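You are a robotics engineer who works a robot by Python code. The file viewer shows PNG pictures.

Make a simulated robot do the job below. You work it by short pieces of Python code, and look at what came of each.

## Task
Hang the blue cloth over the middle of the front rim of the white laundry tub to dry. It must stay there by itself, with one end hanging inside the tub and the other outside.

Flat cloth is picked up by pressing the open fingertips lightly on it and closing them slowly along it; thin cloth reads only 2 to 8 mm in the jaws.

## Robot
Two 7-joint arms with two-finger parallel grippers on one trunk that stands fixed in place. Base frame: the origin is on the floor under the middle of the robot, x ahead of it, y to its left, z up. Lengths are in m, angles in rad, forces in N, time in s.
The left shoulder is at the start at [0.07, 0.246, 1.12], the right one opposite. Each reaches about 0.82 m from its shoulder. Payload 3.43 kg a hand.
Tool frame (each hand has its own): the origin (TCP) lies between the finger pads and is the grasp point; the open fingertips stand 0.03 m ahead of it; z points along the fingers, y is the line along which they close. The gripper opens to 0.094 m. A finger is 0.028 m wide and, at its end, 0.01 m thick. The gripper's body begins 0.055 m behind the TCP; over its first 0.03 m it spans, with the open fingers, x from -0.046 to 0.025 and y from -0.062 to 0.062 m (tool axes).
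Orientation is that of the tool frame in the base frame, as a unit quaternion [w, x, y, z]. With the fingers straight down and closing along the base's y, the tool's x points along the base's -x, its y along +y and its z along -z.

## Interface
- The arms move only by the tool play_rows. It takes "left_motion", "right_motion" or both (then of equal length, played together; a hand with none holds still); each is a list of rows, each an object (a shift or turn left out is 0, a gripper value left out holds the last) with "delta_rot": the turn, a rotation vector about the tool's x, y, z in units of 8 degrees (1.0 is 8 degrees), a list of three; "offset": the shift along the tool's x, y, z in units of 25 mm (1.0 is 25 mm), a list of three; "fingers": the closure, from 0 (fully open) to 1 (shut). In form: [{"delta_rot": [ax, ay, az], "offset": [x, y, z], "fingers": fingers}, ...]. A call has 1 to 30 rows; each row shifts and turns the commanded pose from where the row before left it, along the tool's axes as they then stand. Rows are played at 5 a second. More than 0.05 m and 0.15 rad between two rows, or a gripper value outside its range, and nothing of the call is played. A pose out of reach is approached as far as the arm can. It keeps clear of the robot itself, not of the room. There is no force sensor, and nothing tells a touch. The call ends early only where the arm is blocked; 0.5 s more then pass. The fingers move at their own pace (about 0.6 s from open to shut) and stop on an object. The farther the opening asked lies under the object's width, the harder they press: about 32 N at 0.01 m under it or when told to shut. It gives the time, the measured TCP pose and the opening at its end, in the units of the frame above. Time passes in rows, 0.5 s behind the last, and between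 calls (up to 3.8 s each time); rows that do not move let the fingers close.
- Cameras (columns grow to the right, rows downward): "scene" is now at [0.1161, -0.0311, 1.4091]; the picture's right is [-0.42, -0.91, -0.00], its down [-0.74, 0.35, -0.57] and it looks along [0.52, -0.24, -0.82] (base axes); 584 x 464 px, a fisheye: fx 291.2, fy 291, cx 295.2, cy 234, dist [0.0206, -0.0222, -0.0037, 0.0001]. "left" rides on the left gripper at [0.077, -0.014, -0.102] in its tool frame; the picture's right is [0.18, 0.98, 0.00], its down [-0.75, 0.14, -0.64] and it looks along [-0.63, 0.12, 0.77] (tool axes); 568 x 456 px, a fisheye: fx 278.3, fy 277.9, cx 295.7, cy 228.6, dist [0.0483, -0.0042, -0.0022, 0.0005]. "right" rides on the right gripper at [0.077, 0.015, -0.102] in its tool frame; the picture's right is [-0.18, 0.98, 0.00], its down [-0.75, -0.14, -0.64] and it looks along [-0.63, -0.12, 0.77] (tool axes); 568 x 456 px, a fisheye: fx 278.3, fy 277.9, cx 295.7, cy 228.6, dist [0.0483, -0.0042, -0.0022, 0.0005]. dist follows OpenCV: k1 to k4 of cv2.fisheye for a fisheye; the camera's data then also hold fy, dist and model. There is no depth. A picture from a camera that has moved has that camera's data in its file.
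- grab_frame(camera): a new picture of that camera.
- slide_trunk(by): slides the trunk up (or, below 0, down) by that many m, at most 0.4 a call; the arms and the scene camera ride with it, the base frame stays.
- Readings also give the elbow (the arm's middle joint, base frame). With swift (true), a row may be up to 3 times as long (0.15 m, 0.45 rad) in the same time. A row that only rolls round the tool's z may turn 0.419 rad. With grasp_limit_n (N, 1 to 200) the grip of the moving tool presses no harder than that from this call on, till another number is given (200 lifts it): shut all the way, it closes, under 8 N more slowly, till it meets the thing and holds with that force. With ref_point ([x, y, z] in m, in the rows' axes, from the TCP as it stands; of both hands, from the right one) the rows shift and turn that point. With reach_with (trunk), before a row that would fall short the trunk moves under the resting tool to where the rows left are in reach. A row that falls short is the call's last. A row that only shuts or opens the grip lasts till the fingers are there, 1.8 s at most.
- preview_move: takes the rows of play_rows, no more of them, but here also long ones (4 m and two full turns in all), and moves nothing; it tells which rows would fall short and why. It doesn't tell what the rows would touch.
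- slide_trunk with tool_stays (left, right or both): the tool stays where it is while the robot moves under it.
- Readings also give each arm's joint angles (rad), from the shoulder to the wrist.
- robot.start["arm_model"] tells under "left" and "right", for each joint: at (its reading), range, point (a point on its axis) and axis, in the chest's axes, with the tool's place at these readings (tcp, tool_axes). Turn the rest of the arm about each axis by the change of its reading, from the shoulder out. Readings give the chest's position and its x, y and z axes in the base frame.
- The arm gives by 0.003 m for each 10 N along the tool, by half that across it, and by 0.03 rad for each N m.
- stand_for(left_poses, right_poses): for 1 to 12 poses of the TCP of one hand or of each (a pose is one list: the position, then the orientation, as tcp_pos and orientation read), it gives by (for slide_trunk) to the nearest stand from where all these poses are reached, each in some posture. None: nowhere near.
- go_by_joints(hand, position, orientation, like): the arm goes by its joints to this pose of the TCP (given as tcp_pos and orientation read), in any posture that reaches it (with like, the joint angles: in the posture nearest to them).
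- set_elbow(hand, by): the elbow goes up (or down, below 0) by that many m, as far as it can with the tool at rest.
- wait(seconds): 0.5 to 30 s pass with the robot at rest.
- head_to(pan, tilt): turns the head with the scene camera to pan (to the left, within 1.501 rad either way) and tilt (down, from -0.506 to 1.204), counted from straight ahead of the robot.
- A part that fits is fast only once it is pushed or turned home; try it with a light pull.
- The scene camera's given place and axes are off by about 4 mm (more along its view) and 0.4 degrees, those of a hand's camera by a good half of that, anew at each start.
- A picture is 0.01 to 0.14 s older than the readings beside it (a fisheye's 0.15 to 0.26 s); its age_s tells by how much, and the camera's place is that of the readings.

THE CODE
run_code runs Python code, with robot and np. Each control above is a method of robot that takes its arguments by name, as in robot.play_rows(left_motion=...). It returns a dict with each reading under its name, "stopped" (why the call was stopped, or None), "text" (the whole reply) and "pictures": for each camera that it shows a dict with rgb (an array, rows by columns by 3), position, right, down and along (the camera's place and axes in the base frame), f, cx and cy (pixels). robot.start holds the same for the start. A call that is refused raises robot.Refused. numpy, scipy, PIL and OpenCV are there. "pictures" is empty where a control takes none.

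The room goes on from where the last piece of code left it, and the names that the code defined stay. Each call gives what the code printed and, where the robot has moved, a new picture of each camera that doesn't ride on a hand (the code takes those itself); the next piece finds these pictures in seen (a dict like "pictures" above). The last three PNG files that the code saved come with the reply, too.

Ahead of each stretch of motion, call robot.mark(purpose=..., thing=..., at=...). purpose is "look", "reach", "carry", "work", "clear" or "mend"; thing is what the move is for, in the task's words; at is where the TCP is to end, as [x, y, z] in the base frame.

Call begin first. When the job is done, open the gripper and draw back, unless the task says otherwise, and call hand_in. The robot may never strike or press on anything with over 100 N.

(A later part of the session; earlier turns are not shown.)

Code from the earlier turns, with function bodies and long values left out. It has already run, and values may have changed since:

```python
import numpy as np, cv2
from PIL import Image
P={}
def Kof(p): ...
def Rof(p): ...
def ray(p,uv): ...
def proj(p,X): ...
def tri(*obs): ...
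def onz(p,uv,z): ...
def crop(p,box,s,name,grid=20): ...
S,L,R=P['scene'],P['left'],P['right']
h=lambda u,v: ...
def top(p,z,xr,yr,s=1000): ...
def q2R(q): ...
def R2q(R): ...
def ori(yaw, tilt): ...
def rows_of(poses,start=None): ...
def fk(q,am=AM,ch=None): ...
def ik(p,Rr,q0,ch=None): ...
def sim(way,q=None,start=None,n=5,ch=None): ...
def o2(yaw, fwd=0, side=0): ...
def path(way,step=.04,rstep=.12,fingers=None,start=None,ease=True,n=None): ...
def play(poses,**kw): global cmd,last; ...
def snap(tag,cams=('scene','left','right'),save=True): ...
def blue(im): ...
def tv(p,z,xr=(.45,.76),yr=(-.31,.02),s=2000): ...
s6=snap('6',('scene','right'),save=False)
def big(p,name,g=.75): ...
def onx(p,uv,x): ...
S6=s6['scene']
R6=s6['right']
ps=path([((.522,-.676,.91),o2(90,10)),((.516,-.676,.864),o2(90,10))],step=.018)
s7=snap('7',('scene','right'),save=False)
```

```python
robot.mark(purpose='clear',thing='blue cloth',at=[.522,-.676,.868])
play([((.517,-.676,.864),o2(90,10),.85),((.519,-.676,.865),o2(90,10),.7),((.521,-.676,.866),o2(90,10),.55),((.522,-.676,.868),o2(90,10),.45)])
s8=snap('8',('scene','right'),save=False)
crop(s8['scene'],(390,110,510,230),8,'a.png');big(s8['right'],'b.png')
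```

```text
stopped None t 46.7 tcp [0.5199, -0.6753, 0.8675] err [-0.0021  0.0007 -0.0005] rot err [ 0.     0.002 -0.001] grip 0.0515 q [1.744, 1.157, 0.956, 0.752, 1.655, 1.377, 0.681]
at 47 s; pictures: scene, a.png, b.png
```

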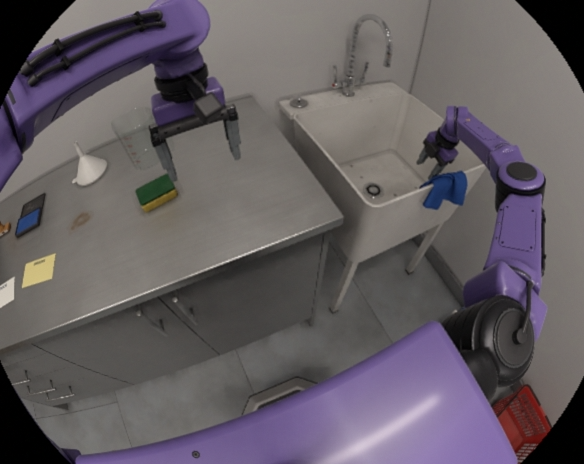

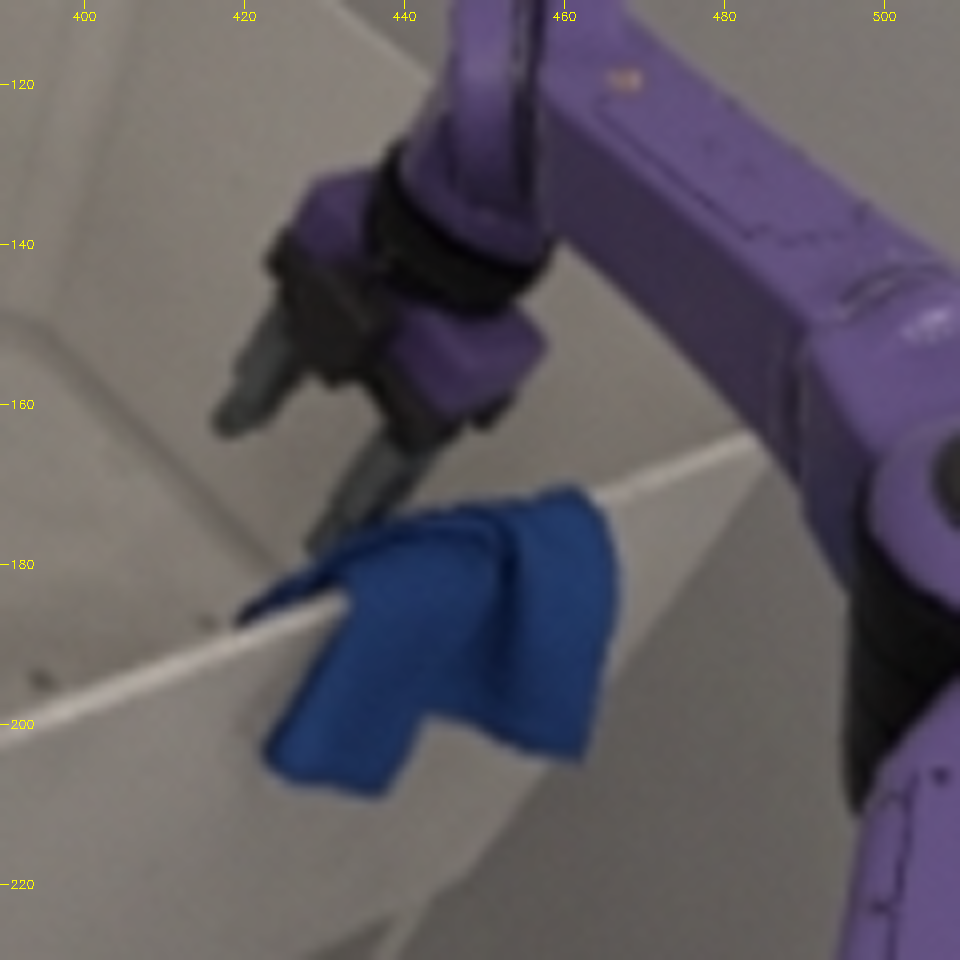

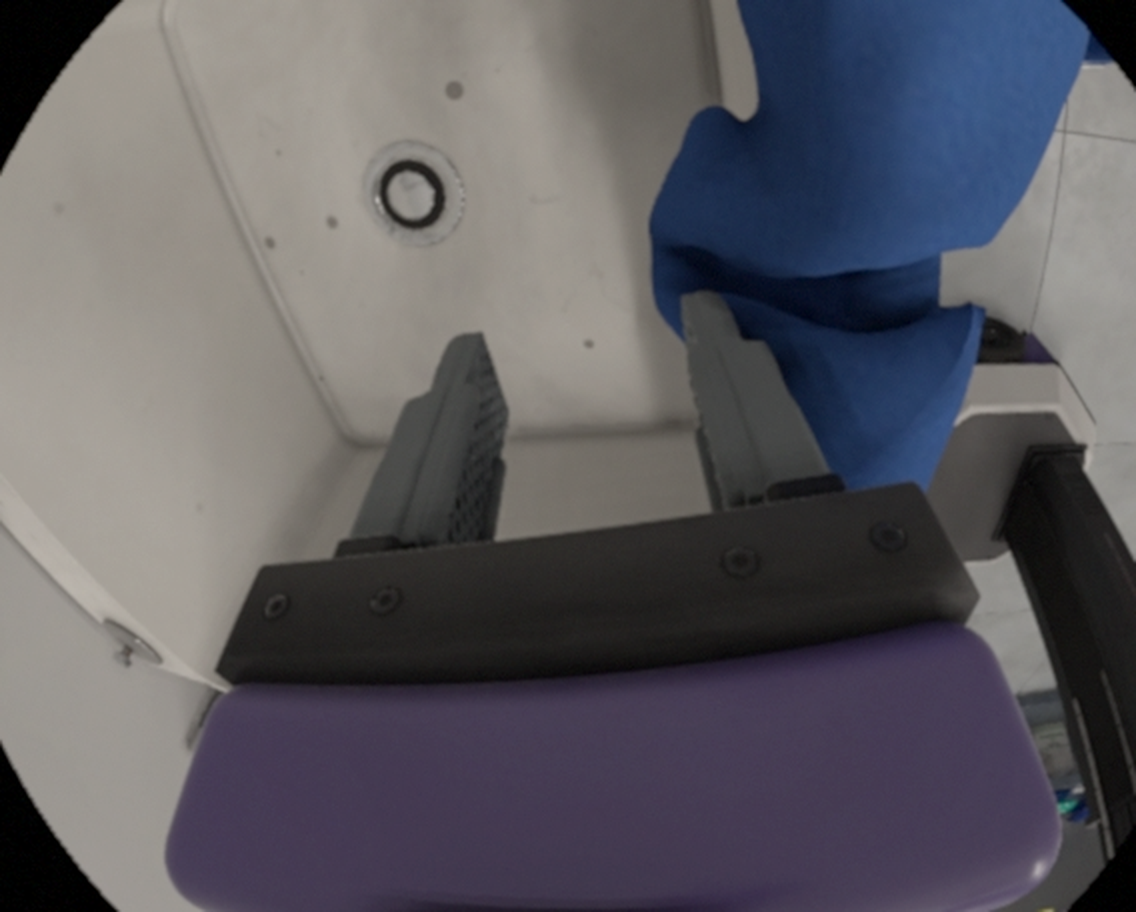

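```python
ps=path([((.535,-.676,.93),o2(90,11)),((.54,-.676,1.05),o2(90,18))],step=.028)
ps=[(p,r,f) for (p,r,_),f in zip(ps,[.45,.45,.45,.4,.28,.15,.05]+[0]*10)]
print(len(ps),robot.preview_move(right_motion=rows_of(ps))['text'].split('\n')[0])
robot.mark(purpose='clear',thing='blue cloth',at=[.54,-.676,1.05])
play(ps); s9=snap('9',('scene','right'),save=False)
crop(s9['scene'],(390,110,510,230),8,'a.png');big(s9['right'],'b.png')
```

```text
9 every row is in reach
stopped None t 49.5 tcp [0.5367, -0.6749, 1.0491] err [-0.0033  0.0011 -0.0009] rot err [-0.     0.    -0.007] grip 0.0939 q [2.178, 1.145, 0.915, 0.745, 1.429, 1.682, 0.595]
at 49 s; pictures: scene, a.png, b.png
```

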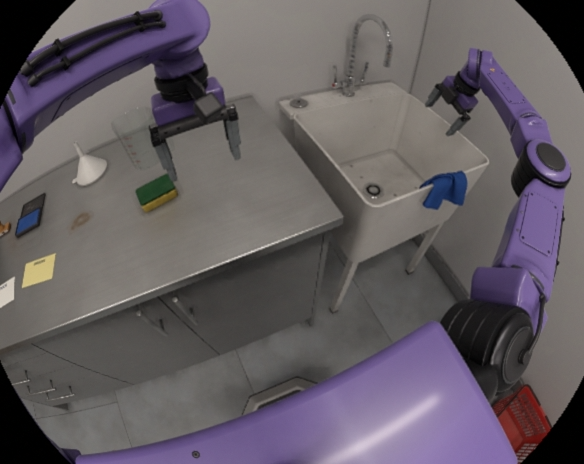

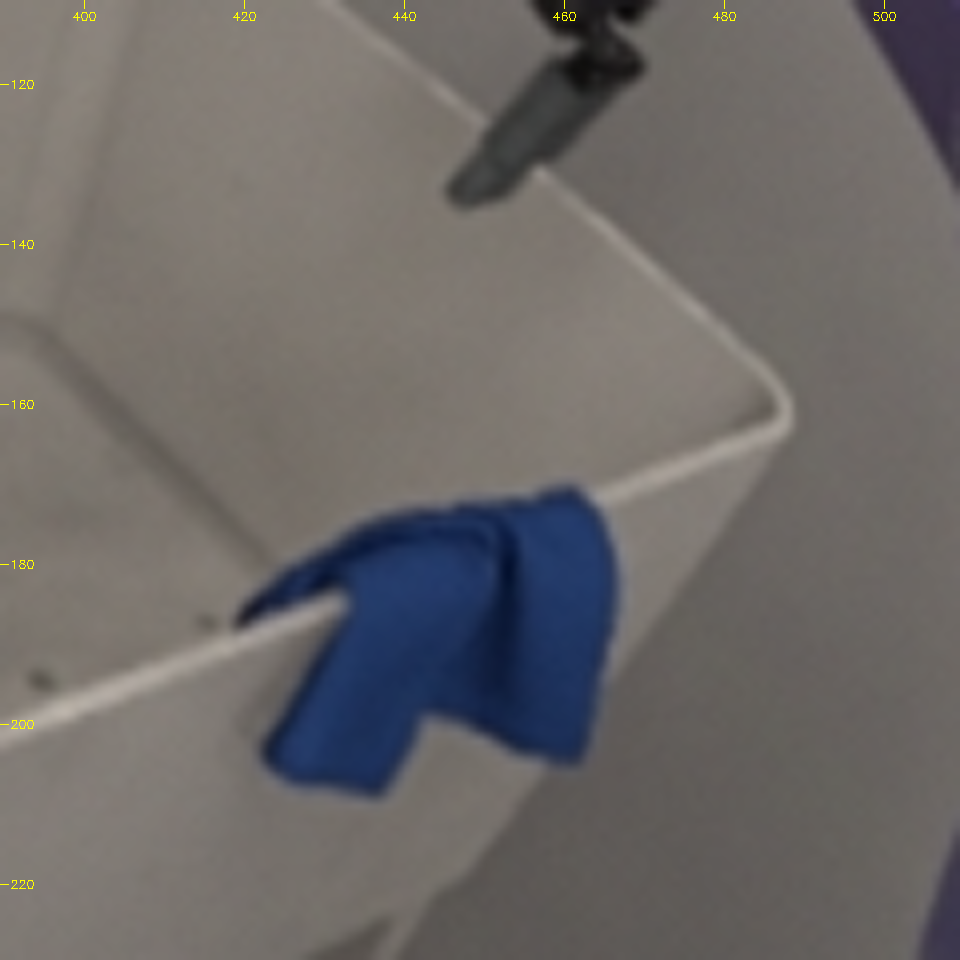

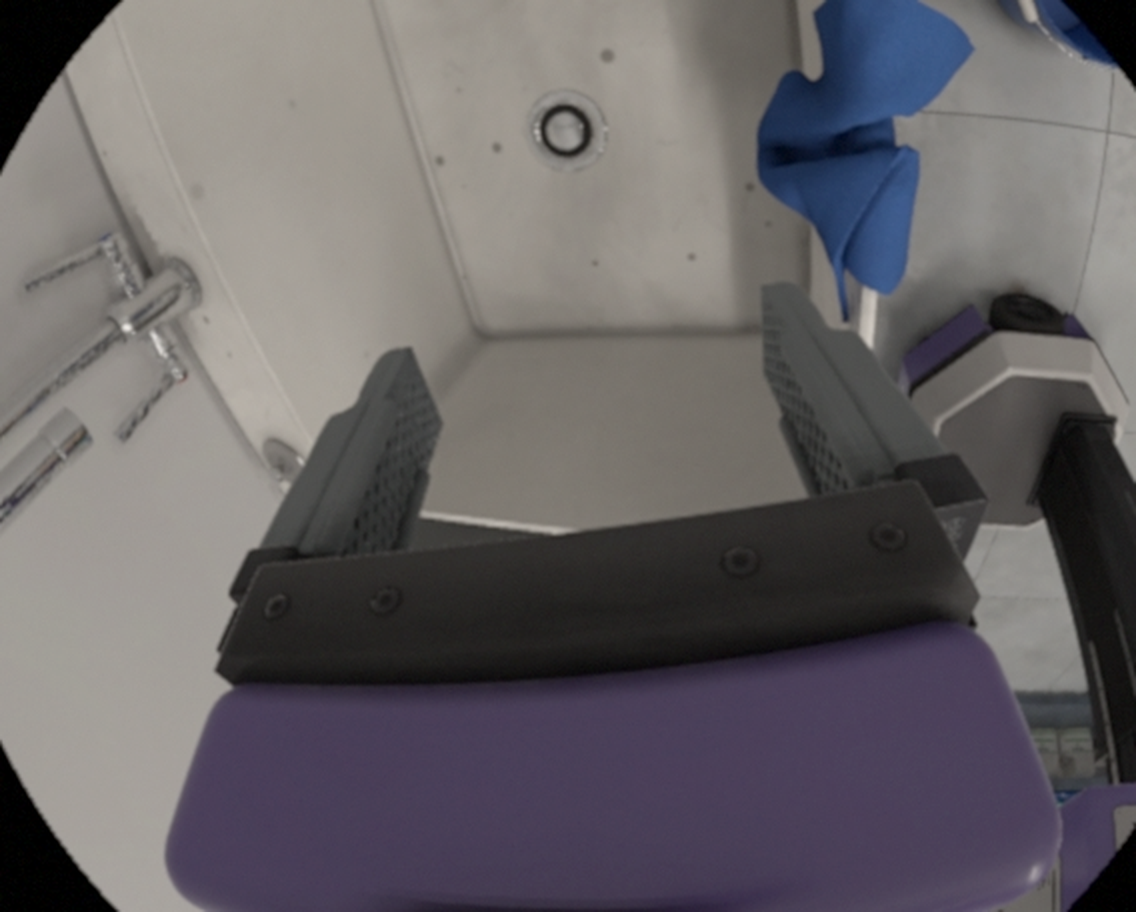

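```python
robot.wait(seconds=5)
s10=snap('10',('scene','right'),save=False)
for c in ('scene','right'):
    a=blue(s9[c]['rgb'])>.6;b=blue(s10[c]['rgb'])>.6
    if c=='scene': a=a[150:230,400:490];b=b[150:230,400:490]
    else: a=a[:180,360:492];b=b[:180,360:492]
    print(c,a.sum(),b.sum(),(a^b).sum(),np.argwhere(a).mean(0).round(2),np.argwhere(b).mean(0).round(2))
R8,R9,S9=s8['right'],s9['right'],s9['scene']
print('inside lobe',tri((R8,h(712,108)),(R9,h(795,72))),tri((R8,h(650,228)),(R9,h(758,140))))
print('outer corner',tri((R9,h(973,47)),(S9,(462,205))))
print('on rim',onz(R9,h(870,290),.865),onz(S9,(433,185),.865),onz(S9,(464,171),.865))
crop(s10['right'],(350,0,520,190),5,'b.png');crop(s10['scene'],(390,110,510,230),8,'a.png')
```

```text
scene 1077 1079 10 [39.23 46.12] [39.22 46.19]
right 9055 8999 414 [64.98 69.18] [64.83 70.37]
inside lobe (array([ 0.488 , -0.7299,  0.7513]), [0.0011, 0.0011]) (array([ 0.5165, -0.6851,  0.747 ]), [0.0003, 0.0003])
outer corner (array([ 0.3877, -0.7474,  0.7848]), [0.0022, 0.0022])
on rim [ 0.4555289  -0.62743969  0.865     ] [ 0.44952171 -0.61941581  0.865     ] [ 0.45579923 -0.77703783  0.865     ]
at 54 s; pictures: scene, b.png, a.png
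```

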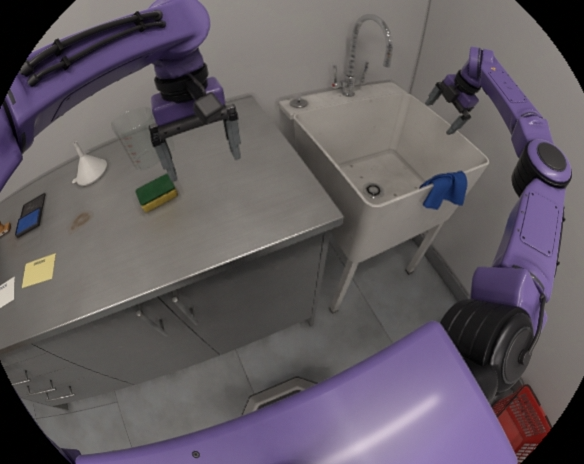

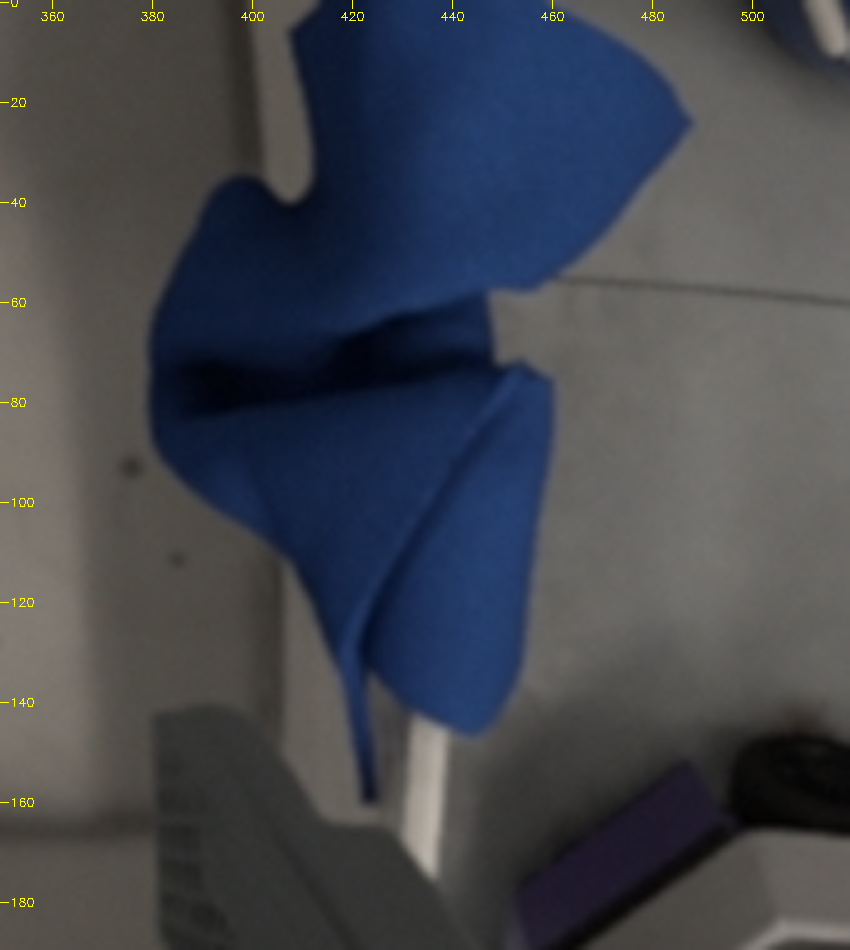

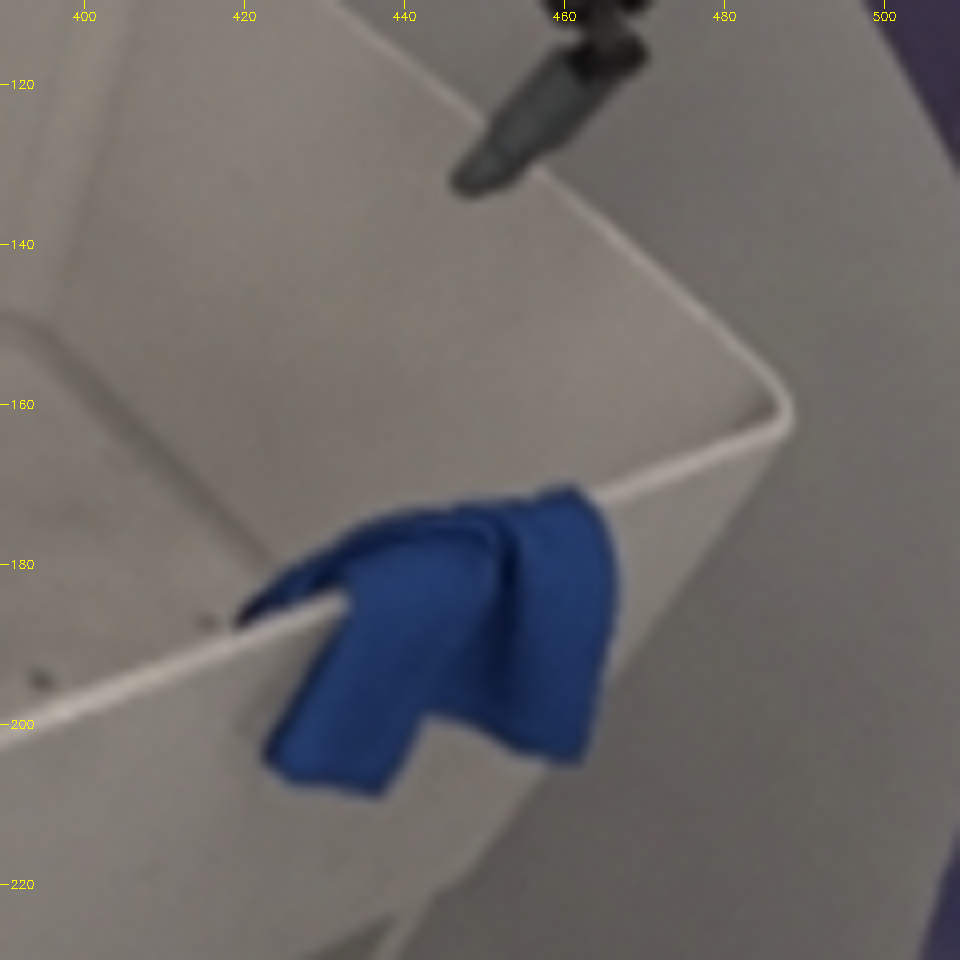

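Request:
hand_in()

```text
Handed in.
```

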